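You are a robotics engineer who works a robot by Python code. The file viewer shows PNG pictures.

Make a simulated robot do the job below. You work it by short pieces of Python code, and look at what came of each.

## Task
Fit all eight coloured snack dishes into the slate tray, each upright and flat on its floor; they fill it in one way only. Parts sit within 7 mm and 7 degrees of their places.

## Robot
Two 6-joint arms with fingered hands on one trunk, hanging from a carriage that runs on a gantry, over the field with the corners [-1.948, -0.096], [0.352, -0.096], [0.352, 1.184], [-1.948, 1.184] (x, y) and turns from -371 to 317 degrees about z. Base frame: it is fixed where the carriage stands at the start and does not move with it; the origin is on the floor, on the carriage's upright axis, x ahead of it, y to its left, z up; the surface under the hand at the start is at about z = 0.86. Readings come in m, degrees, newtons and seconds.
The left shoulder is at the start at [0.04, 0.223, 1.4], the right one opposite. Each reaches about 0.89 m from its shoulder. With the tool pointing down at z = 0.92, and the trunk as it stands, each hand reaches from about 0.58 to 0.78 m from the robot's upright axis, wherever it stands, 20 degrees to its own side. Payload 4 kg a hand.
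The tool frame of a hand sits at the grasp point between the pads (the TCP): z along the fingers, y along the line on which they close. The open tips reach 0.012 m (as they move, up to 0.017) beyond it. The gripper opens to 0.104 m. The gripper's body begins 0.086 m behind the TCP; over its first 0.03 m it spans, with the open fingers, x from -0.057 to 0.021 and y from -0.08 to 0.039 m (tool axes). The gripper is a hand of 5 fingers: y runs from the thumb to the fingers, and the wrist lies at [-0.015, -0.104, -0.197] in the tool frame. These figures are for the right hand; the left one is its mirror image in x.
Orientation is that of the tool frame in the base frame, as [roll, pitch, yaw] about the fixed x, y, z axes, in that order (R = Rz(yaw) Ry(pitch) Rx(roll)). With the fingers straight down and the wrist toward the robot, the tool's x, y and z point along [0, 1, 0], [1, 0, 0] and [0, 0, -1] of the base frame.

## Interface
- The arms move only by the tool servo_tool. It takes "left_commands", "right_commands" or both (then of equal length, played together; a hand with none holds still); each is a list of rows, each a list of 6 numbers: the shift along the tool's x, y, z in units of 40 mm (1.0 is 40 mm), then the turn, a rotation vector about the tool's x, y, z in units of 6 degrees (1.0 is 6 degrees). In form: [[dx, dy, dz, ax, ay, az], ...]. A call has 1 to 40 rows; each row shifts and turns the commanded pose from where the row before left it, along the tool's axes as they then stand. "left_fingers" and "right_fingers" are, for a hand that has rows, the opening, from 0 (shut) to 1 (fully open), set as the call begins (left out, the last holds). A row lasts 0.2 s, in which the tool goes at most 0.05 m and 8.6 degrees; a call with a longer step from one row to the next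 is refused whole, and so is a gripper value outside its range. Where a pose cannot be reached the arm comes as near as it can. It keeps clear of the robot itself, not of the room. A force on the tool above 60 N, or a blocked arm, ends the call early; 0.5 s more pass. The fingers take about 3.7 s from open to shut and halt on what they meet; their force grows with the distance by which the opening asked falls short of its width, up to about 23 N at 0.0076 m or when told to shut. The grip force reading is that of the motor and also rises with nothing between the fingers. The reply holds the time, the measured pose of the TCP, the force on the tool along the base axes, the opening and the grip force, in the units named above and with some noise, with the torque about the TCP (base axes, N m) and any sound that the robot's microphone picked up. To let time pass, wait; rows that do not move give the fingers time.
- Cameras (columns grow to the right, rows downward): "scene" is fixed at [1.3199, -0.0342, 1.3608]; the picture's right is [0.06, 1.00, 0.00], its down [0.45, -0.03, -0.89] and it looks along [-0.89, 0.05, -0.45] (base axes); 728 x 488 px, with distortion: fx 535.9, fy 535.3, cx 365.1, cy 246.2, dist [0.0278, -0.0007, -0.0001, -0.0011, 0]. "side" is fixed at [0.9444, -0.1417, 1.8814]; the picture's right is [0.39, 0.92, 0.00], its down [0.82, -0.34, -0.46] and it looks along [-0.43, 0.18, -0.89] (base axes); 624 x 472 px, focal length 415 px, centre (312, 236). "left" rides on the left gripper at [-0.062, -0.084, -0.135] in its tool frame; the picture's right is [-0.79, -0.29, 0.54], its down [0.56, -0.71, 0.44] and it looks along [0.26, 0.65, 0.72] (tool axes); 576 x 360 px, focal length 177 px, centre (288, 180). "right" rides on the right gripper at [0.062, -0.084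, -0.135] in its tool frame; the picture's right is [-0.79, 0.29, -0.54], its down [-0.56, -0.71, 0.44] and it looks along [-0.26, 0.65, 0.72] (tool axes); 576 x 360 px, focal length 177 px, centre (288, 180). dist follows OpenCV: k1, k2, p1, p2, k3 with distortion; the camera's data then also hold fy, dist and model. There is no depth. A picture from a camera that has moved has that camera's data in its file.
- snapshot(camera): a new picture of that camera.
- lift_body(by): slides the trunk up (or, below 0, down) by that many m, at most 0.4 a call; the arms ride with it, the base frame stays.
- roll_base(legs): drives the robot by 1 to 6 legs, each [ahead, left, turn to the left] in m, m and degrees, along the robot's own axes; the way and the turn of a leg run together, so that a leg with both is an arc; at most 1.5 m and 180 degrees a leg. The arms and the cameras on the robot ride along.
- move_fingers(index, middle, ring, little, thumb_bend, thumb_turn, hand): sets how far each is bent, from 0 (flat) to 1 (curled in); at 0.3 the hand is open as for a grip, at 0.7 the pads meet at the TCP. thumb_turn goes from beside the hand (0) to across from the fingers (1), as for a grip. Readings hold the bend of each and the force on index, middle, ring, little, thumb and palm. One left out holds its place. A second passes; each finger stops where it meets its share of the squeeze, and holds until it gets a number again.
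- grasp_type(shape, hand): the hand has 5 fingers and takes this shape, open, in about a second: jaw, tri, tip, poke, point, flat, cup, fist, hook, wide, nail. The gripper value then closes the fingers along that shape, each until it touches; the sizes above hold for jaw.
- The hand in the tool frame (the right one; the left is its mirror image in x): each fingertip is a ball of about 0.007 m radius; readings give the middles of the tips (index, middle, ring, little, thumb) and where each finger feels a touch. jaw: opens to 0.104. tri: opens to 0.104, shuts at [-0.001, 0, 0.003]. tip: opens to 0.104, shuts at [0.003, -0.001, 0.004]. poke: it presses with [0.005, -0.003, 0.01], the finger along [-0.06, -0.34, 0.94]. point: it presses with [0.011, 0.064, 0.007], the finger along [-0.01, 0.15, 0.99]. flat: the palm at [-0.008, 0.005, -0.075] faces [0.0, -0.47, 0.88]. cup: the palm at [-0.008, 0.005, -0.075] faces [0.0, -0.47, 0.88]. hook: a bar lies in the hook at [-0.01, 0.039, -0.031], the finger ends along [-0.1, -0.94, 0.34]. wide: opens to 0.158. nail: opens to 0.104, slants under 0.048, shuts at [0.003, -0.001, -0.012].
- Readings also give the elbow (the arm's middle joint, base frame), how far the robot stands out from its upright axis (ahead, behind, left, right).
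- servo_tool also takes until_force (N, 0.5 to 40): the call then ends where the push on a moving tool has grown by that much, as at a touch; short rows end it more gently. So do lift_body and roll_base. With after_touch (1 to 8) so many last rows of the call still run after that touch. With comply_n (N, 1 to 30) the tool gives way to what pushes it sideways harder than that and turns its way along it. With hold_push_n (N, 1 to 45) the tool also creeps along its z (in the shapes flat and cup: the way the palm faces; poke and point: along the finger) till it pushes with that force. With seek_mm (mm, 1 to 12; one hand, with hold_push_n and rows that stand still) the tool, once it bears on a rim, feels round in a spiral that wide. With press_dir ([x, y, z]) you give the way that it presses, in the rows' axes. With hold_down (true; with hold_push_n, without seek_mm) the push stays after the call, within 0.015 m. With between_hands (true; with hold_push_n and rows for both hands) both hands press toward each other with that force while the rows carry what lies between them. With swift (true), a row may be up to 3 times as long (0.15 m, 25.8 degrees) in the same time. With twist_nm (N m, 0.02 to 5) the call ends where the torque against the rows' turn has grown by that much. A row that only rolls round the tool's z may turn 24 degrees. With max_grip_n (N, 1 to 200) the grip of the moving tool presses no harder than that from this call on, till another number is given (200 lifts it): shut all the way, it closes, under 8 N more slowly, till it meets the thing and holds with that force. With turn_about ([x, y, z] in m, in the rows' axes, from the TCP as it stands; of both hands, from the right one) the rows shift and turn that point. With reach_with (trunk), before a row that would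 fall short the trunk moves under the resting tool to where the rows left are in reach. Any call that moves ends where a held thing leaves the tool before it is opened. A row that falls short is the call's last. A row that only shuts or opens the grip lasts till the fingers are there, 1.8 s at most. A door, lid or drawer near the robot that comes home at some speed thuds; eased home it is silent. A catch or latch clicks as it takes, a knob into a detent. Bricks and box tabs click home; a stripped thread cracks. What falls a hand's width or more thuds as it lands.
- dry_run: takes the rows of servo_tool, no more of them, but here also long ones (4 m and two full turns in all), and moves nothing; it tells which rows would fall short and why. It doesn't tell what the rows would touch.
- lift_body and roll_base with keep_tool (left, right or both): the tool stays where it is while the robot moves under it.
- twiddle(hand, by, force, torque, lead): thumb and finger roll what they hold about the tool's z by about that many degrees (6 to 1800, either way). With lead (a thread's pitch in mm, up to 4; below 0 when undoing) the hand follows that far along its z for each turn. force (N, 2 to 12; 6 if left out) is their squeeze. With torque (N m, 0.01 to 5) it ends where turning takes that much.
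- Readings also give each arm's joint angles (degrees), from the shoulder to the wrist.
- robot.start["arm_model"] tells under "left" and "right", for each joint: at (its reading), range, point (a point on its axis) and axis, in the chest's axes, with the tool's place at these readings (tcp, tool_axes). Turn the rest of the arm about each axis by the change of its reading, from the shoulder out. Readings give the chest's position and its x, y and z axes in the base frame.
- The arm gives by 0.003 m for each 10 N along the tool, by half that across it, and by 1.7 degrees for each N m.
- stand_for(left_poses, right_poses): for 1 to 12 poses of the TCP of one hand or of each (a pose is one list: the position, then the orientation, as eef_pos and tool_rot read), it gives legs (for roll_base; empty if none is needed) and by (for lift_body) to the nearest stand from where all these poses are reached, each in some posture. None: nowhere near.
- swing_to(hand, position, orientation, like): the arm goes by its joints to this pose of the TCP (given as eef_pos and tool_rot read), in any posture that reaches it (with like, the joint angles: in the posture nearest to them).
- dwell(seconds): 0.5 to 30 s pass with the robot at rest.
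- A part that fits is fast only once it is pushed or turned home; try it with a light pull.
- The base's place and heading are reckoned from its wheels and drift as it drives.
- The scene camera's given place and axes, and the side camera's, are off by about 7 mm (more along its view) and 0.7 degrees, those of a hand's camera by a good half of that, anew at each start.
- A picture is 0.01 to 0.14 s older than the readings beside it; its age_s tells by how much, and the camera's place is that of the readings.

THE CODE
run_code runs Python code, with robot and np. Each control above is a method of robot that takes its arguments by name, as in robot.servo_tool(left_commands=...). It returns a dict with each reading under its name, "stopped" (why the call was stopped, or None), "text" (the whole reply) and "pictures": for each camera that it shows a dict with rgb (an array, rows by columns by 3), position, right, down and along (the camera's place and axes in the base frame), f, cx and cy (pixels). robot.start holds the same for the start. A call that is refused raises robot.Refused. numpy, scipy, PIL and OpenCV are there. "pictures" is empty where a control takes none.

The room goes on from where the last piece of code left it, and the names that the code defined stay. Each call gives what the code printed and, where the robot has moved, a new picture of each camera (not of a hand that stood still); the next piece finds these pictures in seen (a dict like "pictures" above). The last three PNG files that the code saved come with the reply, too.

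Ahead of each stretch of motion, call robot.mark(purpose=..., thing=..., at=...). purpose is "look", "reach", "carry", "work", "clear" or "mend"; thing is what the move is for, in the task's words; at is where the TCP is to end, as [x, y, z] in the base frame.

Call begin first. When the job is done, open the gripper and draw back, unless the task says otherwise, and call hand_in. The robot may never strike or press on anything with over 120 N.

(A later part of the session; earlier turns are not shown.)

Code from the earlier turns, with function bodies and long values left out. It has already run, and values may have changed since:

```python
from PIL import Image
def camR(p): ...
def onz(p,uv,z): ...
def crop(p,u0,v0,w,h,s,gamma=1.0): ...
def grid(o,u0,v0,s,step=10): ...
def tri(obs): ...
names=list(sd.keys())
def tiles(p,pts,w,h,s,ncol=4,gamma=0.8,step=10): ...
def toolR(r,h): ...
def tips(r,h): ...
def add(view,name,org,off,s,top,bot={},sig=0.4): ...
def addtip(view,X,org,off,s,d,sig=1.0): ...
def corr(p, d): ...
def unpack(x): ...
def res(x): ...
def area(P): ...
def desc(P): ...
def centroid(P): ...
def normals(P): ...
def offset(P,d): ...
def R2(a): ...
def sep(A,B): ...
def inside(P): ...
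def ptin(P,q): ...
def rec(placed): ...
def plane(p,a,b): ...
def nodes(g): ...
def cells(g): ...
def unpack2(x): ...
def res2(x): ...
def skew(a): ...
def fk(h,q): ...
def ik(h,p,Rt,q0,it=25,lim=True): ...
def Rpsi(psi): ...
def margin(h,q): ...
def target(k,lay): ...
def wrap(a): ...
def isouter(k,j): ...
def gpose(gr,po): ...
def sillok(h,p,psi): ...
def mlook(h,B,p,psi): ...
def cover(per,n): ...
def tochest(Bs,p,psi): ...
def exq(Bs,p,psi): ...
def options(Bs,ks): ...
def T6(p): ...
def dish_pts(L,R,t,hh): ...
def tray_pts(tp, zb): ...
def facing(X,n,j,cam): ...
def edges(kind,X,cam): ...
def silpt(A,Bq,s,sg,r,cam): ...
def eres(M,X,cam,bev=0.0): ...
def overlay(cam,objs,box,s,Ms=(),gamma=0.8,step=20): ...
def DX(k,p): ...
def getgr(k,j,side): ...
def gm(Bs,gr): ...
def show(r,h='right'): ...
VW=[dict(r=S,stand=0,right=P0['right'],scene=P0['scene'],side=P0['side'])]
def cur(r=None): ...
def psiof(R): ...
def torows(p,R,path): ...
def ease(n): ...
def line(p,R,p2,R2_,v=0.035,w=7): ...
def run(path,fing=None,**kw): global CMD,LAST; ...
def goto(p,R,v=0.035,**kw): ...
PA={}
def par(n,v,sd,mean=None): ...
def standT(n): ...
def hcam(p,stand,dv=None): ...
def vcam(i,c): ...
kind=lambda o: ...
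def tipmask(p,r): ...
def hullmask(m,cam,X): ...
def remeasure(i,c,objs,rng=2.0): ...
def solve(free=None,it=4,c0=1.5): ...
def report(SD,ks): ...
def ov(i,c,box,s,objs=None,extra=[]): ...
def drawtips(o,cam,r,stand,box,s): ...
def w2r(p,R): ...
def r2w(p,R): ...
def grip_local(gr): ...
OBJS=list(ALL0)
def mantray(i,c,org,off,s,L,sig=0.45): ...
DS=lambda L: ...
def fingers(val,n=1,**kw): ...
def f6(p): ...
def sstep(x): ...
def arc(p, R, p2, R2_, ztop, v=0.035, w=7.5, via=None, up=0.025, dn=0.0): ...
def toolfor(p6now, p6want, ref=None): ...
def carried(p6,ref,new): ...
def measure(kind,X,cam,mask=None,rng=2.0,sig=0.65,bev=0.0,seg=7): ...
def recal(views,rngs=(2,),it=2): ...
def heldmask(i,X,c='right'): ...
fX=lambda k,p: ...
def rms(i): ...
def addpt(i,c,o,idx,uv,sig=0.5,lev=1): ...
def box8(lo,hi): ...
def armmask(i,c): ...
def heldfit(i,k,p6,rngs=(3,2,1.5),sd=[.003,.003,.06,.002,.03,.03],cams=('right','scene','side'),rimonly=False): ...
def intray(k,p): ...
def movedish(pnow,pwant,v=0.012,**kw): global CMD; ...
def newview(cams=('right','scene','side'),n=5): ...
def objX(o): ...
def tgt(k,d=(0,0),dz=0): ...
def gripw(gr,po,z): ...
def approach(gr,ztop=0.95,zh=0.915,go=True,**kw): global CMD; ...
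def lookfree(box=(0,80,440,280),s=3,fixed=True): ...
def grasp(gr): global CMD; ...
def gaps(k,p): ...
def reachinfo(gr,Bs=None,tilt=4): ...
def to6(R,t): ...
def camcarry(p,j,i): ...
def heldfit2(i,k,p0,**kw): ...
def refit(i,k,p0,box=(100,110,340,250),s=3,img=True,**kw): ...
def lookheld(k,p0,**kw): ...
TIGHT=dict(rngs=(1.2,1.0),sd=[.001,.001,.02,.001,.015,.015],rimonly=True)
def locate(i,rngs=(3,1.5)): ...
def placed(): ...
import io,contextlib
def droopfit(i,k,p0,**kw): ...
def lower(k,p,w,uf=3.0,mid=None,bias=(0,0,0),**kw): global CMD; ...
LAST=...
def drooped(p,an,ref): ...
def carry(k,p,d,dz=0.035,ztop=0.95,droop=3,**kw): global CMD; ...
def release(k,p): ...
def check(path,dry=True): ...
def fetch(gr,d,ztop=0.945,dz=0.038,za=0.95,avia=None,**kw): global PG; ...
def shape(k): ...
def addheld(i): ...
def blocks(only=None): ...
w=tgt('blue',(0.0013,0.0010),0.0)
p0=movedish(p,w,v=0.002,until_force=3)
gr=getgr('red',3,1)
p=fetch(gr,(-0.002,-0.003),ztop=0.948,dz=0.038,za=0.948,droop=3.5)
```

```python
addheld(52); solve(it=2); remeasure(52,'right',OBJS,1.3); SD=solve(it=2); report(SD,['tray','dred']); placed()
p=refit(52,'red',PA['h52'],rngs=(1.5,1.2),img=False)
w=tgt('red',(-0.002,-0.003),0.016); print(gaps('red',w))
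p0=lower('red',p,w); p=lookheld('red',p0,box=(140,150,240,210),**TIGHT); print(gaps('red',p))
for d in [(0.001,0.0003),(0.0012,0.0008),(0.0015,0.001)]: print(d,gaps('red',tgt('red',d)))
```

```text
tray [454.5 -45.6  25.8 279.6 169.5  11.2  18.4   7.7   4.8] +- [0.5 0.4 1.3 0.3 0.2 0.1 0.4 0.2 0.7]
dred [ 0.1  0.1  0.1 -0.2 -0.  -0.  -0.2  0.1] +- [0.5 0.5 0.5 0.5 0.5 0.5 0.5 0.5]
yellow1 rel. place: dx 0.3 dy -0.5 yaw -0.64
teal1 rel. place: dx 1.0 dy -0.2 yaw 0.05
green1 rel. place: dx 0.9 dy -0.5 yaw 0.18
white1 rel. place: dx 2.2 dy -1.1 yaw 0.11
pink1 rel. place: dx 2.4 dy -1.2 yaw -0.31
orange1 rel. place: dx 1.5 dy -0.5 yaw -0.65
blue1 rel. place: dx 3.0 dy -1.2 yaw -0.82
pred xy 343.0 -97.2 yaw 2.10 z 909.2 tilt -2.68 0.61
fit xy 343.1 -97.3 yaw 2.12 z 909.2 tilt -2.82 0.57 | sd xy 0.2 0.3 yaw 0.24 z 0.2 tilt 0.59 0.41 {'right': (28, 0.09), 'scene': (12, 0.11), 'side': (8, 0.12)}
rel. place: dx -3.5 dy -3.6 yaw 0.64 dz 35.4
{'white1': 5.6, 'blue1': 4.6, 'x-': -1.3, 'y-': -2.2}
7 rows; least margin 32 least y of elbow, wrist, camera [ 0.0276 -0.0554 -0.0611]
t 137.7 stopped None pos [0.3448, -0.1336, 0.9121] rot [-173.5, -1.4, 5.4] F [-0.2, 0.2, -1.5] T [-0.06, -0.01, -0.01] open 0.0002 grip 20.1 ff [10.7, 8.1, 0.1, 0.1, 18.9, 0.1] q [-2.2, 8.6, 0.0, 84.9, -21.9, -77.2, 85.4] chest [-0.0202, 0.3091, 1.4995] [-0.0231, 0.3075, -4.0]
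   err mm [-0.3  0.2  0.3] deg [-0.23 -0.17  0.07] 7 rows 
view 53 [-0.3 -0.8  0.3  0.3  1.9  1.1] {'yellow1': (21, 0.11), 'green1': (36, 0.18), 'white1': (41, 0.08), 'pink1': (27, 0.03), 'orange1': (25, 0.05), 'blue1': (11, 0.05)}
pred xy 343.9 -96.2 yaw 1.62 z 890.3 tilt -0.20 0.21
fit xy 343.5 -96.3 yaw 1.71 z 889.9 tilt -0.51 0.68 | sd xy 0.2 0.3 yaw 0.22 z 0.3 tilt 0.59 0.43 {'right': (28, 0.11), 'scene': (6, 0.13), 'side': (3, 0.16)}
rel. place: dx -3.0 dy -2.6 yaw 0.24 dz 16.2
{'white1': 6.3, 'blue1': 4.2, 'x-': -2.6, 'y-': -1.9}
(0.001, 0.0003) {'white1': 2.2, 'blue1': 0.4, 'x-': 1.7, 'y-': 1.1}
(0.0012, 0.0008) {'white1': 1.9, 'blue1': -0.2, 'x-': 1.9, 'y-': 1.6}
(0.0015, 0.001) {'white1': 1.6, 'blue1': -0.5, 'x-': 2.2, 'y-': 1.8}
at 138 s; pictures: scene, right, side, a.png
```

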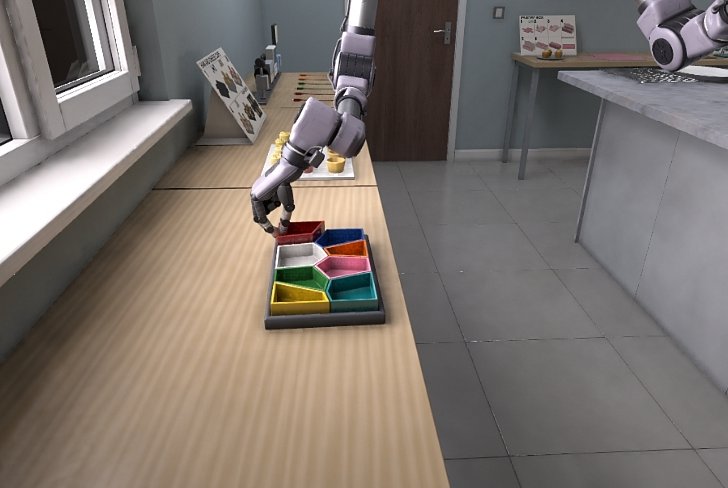

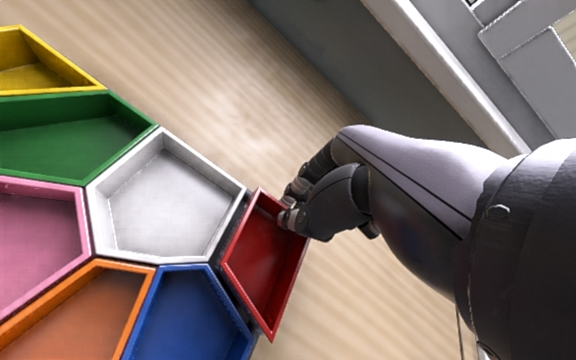

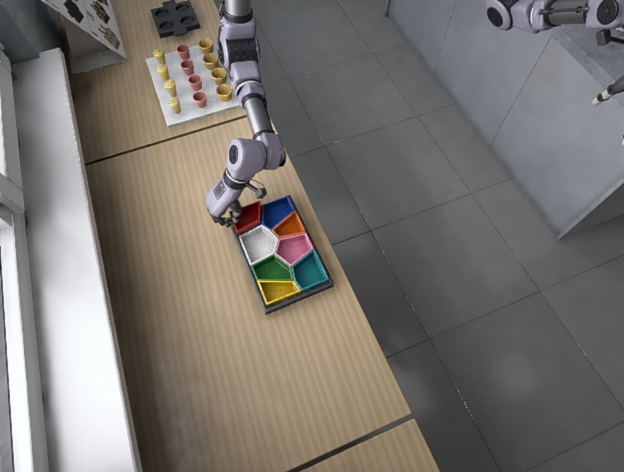

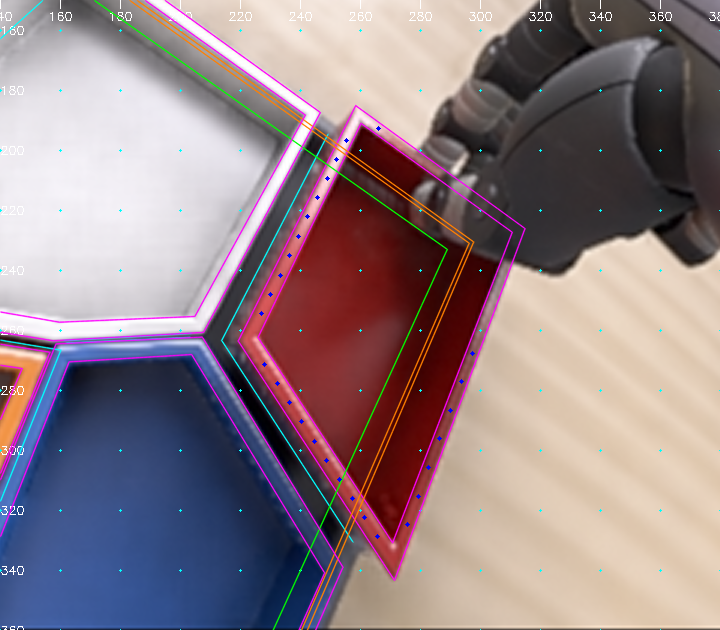

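```python
w=tgt('red',(0.0014,0.0009),0.0005)
p0=lower('red',p,w,uf=3.5); p=lookheld('red',p0,box=(140,150,240,210),**TIGHT); print(gaps('red',p),LAST['right_touch'])
```

```text
6 rows; least margin 31 least y of elbow, wrist, camera [ 0.0326 -0.0527 -0.0583]
t 139.4 stopped None pos [0.3478, -0.1308, 0.8961] rot [-173.3, -1.9, 5.0] F [0.1, -0.7, -0.2] T [-0.04, -0.01, 0.03] open 0.0001 grip 20.1 ff [10.8, 7.7, 0.1, 0.1, 18.5, 0.1] q [-1.3, 8.0, 0.0, 81.1, -22.5, -74.4, 87.1] chest [-0.0202, 0.309, 1.4995] [-0.0231, 0.3075, -4.0]
   err mm [-0.9 -0.6  0. ] deg [-0.27  0.2  -0.16] 6 rows 
view 54 [ 0.5 -0.1  0.  -2.1  1.3 -2.8] {'yellow1': (20, 0.14), 'green1': (34, 0.17), 'white1': (42, 0.17), 'pink1': (28, 0.14), 'orange1': (26, 0.06), 'blue1': (10, 0.24)}
pred xy 347.9 -93.6 yaw 1.28 z 875.2 tilt -0.08 0.26
fit xy 347.1 -93.6 yaw 1.55 z 874.4 tilt -0.21 0.68 | sd xy 0.4 0.3 yaw 0.23 z 0.5 tilt 0.64 0.57 {'right': (28, 0.06), 'scene': (5, 0.31), 'side': (2, 0.63)}
rel. place: dx 0.7 dy 0.0 yaw 0.07 dz 0.6
{'white1': 2.2, 'blue1': 0.5, 'x-': 1.3, 'y-': 0.8} [[0.0061, 0.0022, 0.0049], [-0.0105, 0.0023, 0.0042], None, None, [-0.0007, -0.002, 0.0016]]
at 139 s; pictures: scene, right, side, a.png
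```

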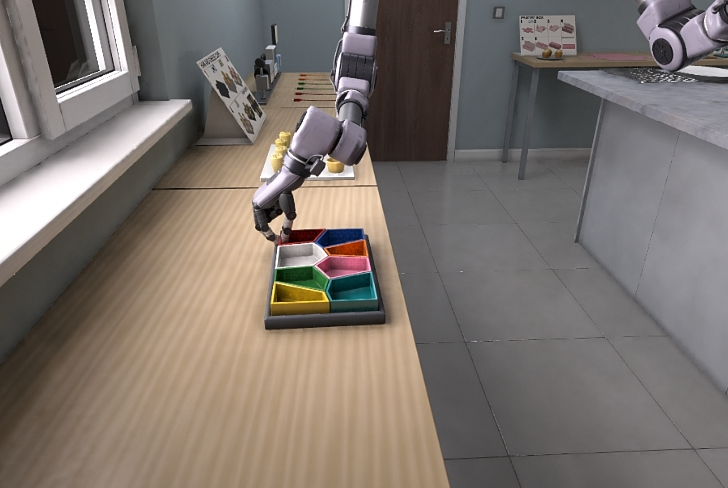

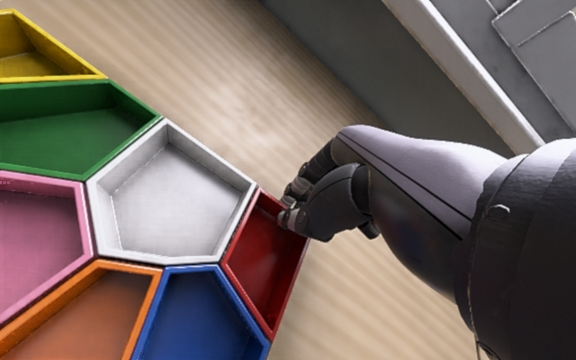

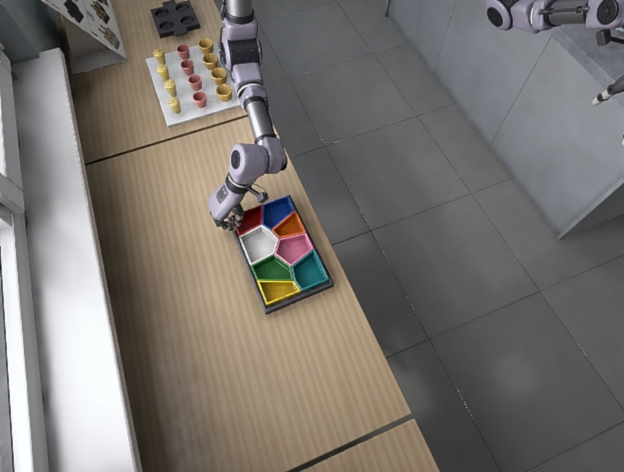

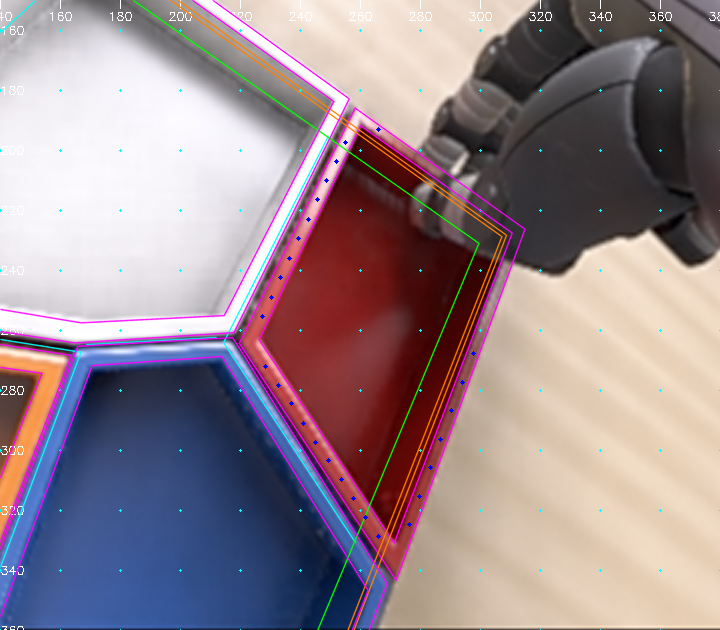

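```python
release('red',p)
CMD=cur(); end=np.array([0.29,-0.20,1.02]); robot.mark(purpose='clear',thing='slate tray with the eight dishes',at=end.tolist())
run([(CMD[0]+[0,0,d],CMD[1]) for d in (0.008,0.024,0.045)])
path=line(*CMD,end,Rpsi(-65),v=0.025)
if check(path)>3: run(path,fing=1.0)
i=newview(n=8); locate(i)
for k in names:
    with contextlib.redirect_stdout(io.StringIO()): q,M=heldfit2(i,k,np.r_[PA[k+'1'],tgt(k)[3],0,0],rngs=(1.3,1.0),rimonly=True,sd=[.002,.002,.04,.003,.04,.04])
    print(k,intray(k,q),'tilt',np.degrees(q[4:]).round(1),{c:len(M[c]) for c in M})
a_=crop(VW[i]['scene'],250,215,150,125,6); b_=crop(VW[i]['side'],215,190,130,125,6)
Image.fromarray(np.hstack([a_,b_])).save('b.png'); Image.fromarray(ov(i,'right',(0,150,400,210),3.5)).save('a.png')
```

```text
t 140.9 stopped None pos [0.3495, -0.1311, 0.8968] rot [-173.1, -2.0, 5.0] F [0.8, 0.9, -0.8] T [0.02, 0.01, -0.01] open 0.0162 grip 0.1 ff [0.0, 0.0, 0.1, 0.0, 0.1, 0.1] q [-1.3, 8.0, 0.0, 80.9, -22.4, -74.2, 87.2] chest [-0.0202, 0.309, 1.4995] [-0.0231, 0.3075, -4.0]
   err mm [ 0.8 -0.9  1.3] deg [-0.06  0.12 -0.15] 1 rows 
view 55 [ 0.3 -0.9  0.2 -3.   1.4 -2.9] {'yellow1': (20, 0.12), 'green1': (35, 0.22), 'white1': (42, 0.18), 'pink1': (28, 0.07), 'orange1': (27, 0.07), 'blue1': (10, 0.21)}
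pred xy 347.1 -93.5 yaw 1.56 z 873.4 tilt -0.06 0.67
fit xy 347.2 -93.4 yaw 1.60 z 873.8 tilt -0.51 0.71 | sd xy 0.3 0.4 yaw 0.22 z 0.4 tilt 0.73 0.44 {'right': (28, 0.06), 'scene': (5, 0.25), 'side': (2, 0.54)}
rel. place: dx 0.7 dy 0.2 yaw 0.13 dz 0.0
{'white1': 2.2, 'blue1': 0.2, 'x-': 1.2, 'y-': 0.9}
t 142.0 stopped None pos [0.3492, -0.1313, 0.9404] rot [-173.3, -2.0, 5.0] F [0.7, -0.8, 0.1] T [-0.03, -0.01, -0.02] open 0.0162 grip 0.0 ff [0.0, 0.1, 0.0, 0.1, 0.1, 0.1] q [-2.4, 9.0, 0.0, 90.5, -20.7, -82.1, 84.1] chest [-0.0202, 0.309, 1.4995] [-0.0231, 0.3075, -4.0]
   err mm [-0.3 -0.2 -1.4] deg [-0.2  -0.02 -0.01] 3 rows 
7 rows; least margin 32 least y of elbow, wrist, camera [-0.0839 -0.1116 -0.0977]
t 143.8 stopped None pos [0.29, -0.1997, 1.021] rot [-179.8, -0.2, 24.8] F [0.1, 0.2, 0.2] T [-0.04, 0.0, 0.04] open 0.102 grip 0.1 ff [0.1, 0.0, 0.0, 0.0, 0.0, 0.1] q [-20.2, 30.3, 0.0, 112.8, -7.2, -79.0, 75.9] chest [-0.0202, 0.309, 1.4995] [-0.0231, 0.3075, -4.0]
   err mm [0.  0.3 1. ] deg [ 0.27 -0.1  -0.2 ] 7 rows 
view 56 [-0.4 -0.7  0.2  1.1 -0.8  0.4] {'tray': (20, 0.21), 'yellow1': (22, 0.04), 'green1': (26, 0.18), 'white1': (44, 0.1), 'pink1': (4, 0.17), 'orange1': (6, 0.23), 'blue1': (19, 0.28), 'red1': (19, 0.24)}
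orange rel. place: dx 0.6 dy -0.3 yaw -1.19 dz 0.2 tilt [-0.   1.9] {'right': 6, 'scene': 11, 'side': 9}
blue rel. place: dx 1.6 dy -2.0 yaw 0.26 dz -0.0 tilt [-1.8  1.8] {'right': 19, 'scene': 12, 'side': 8}
red rel. place: dx 0.9 dy 0.3 yaw 0.11 dz 1.1 tilt [-0.4  0.3] {'right': 27, 'scene': 10, 'side': 9}
pink rel. place: dx 1.8 dy -0.9 yaw -1.43 dz 0.9 tilt [0.9 2.9] {'right': 1, 'scene': 12, 'side': 10}
white rel. place: dx 1.9 dy -1.2 yaw 0.16 dz -0.0 tilt [-0.   0.1] {'right': 44, 'scene': 10, 'side': 8}
yellow rel. place: dx -0.3 dy -0.5 yaw -0.57 dz 0.3 tilt [-0.8  0. ] {'right': 22, 'scene': 15, 'side': 7}
green rel. place: dx 1.8 dy -0.6 yaw 0.02 dz -1.0 tilt [0.1 0.3] {'right': 26, 'scene': 10, 'side': 10}
teal rel. place: dx -1.8 dy -0.2 yaw 0.24 dz -0.6 tilt [-0.1  1.2] {'right': 0, 'scene': 15, 'side': 6}
at 144 s; pictures: scene, right, side, b.png, a.png
```

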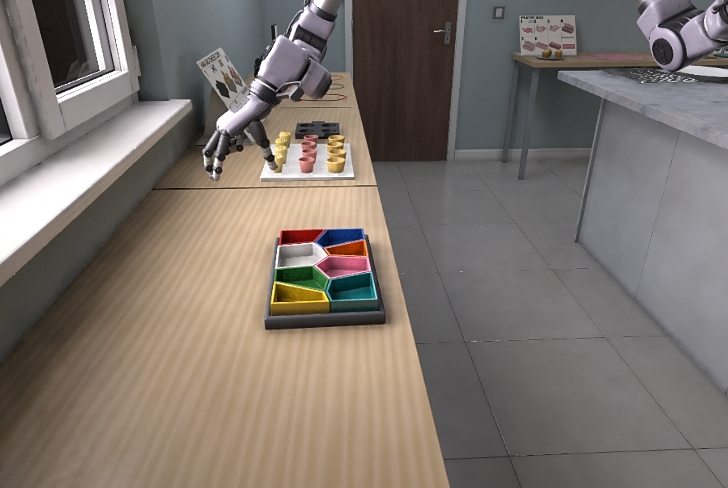

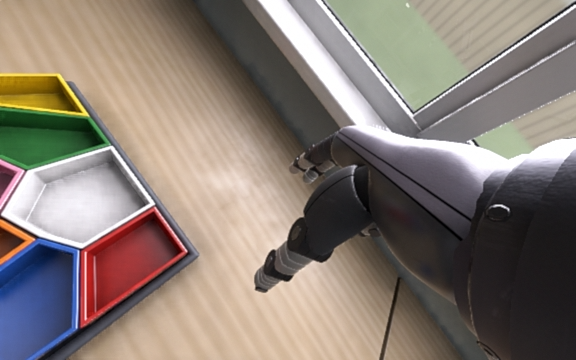

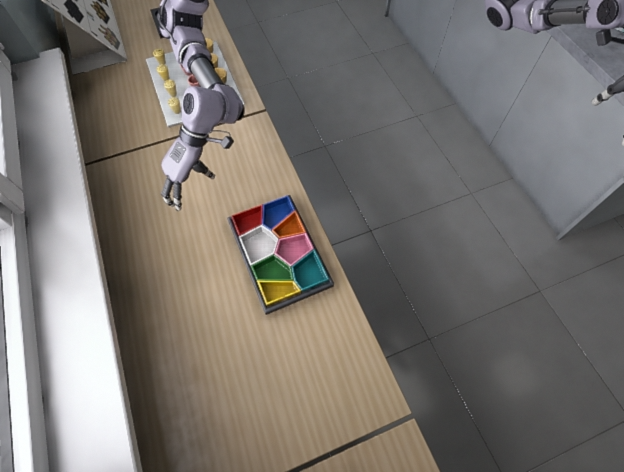

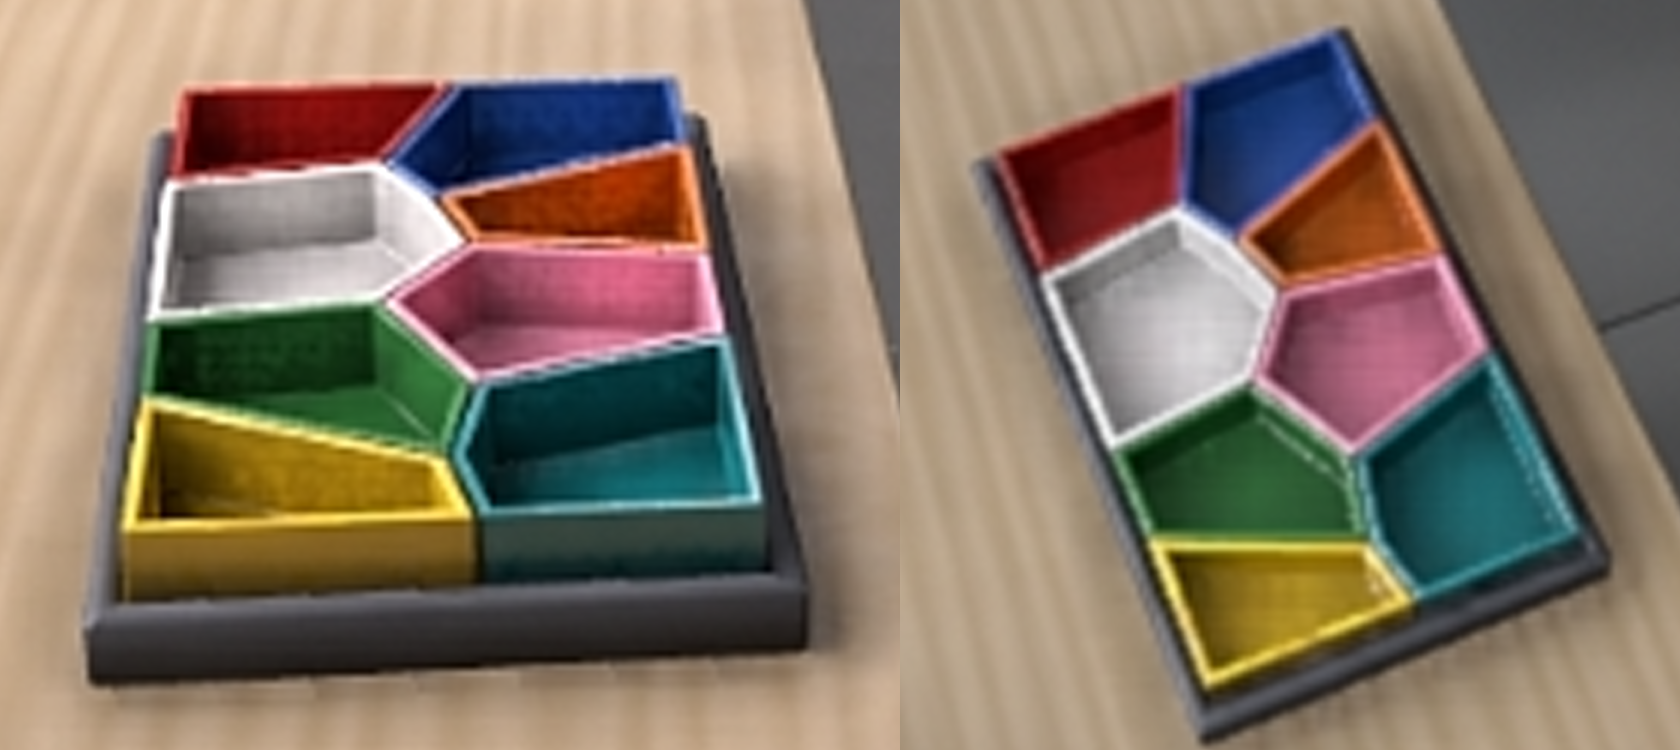

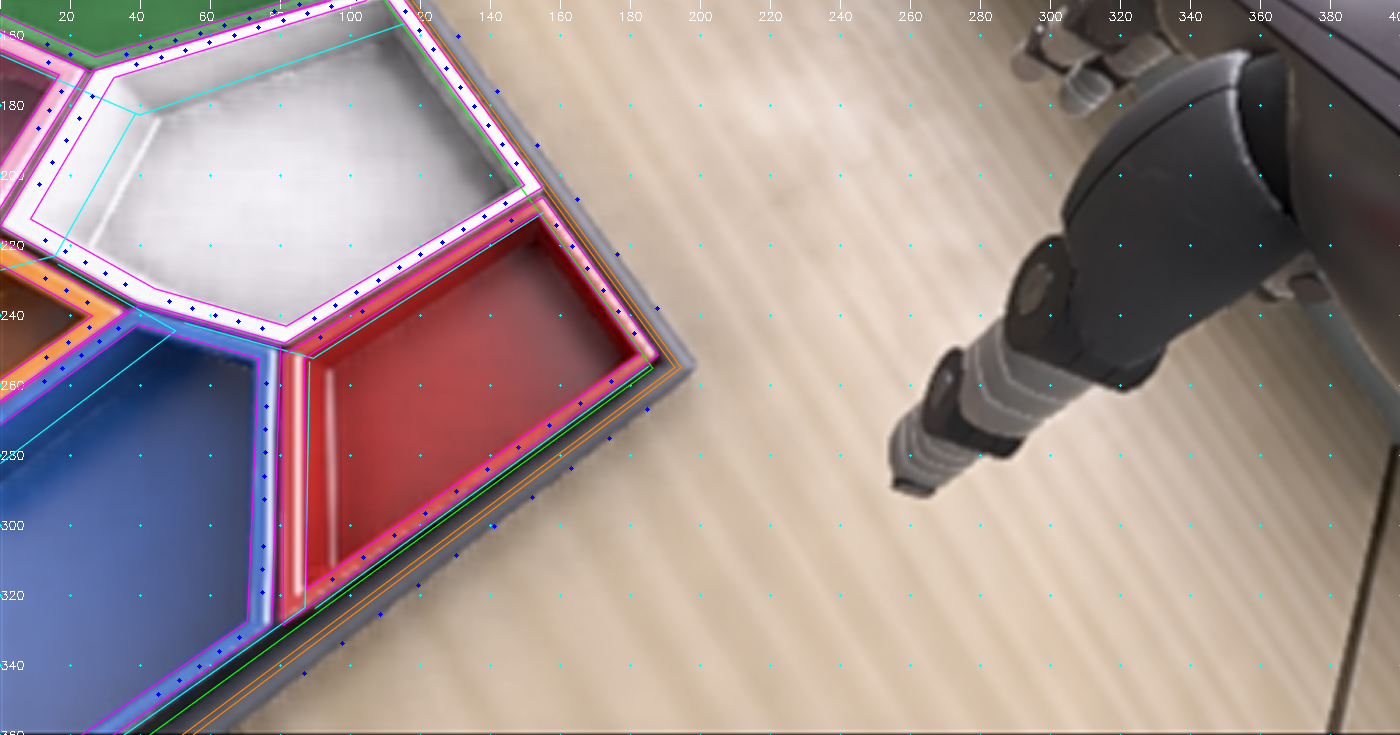

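Request:
hand_in()

```text
Handed in.
```

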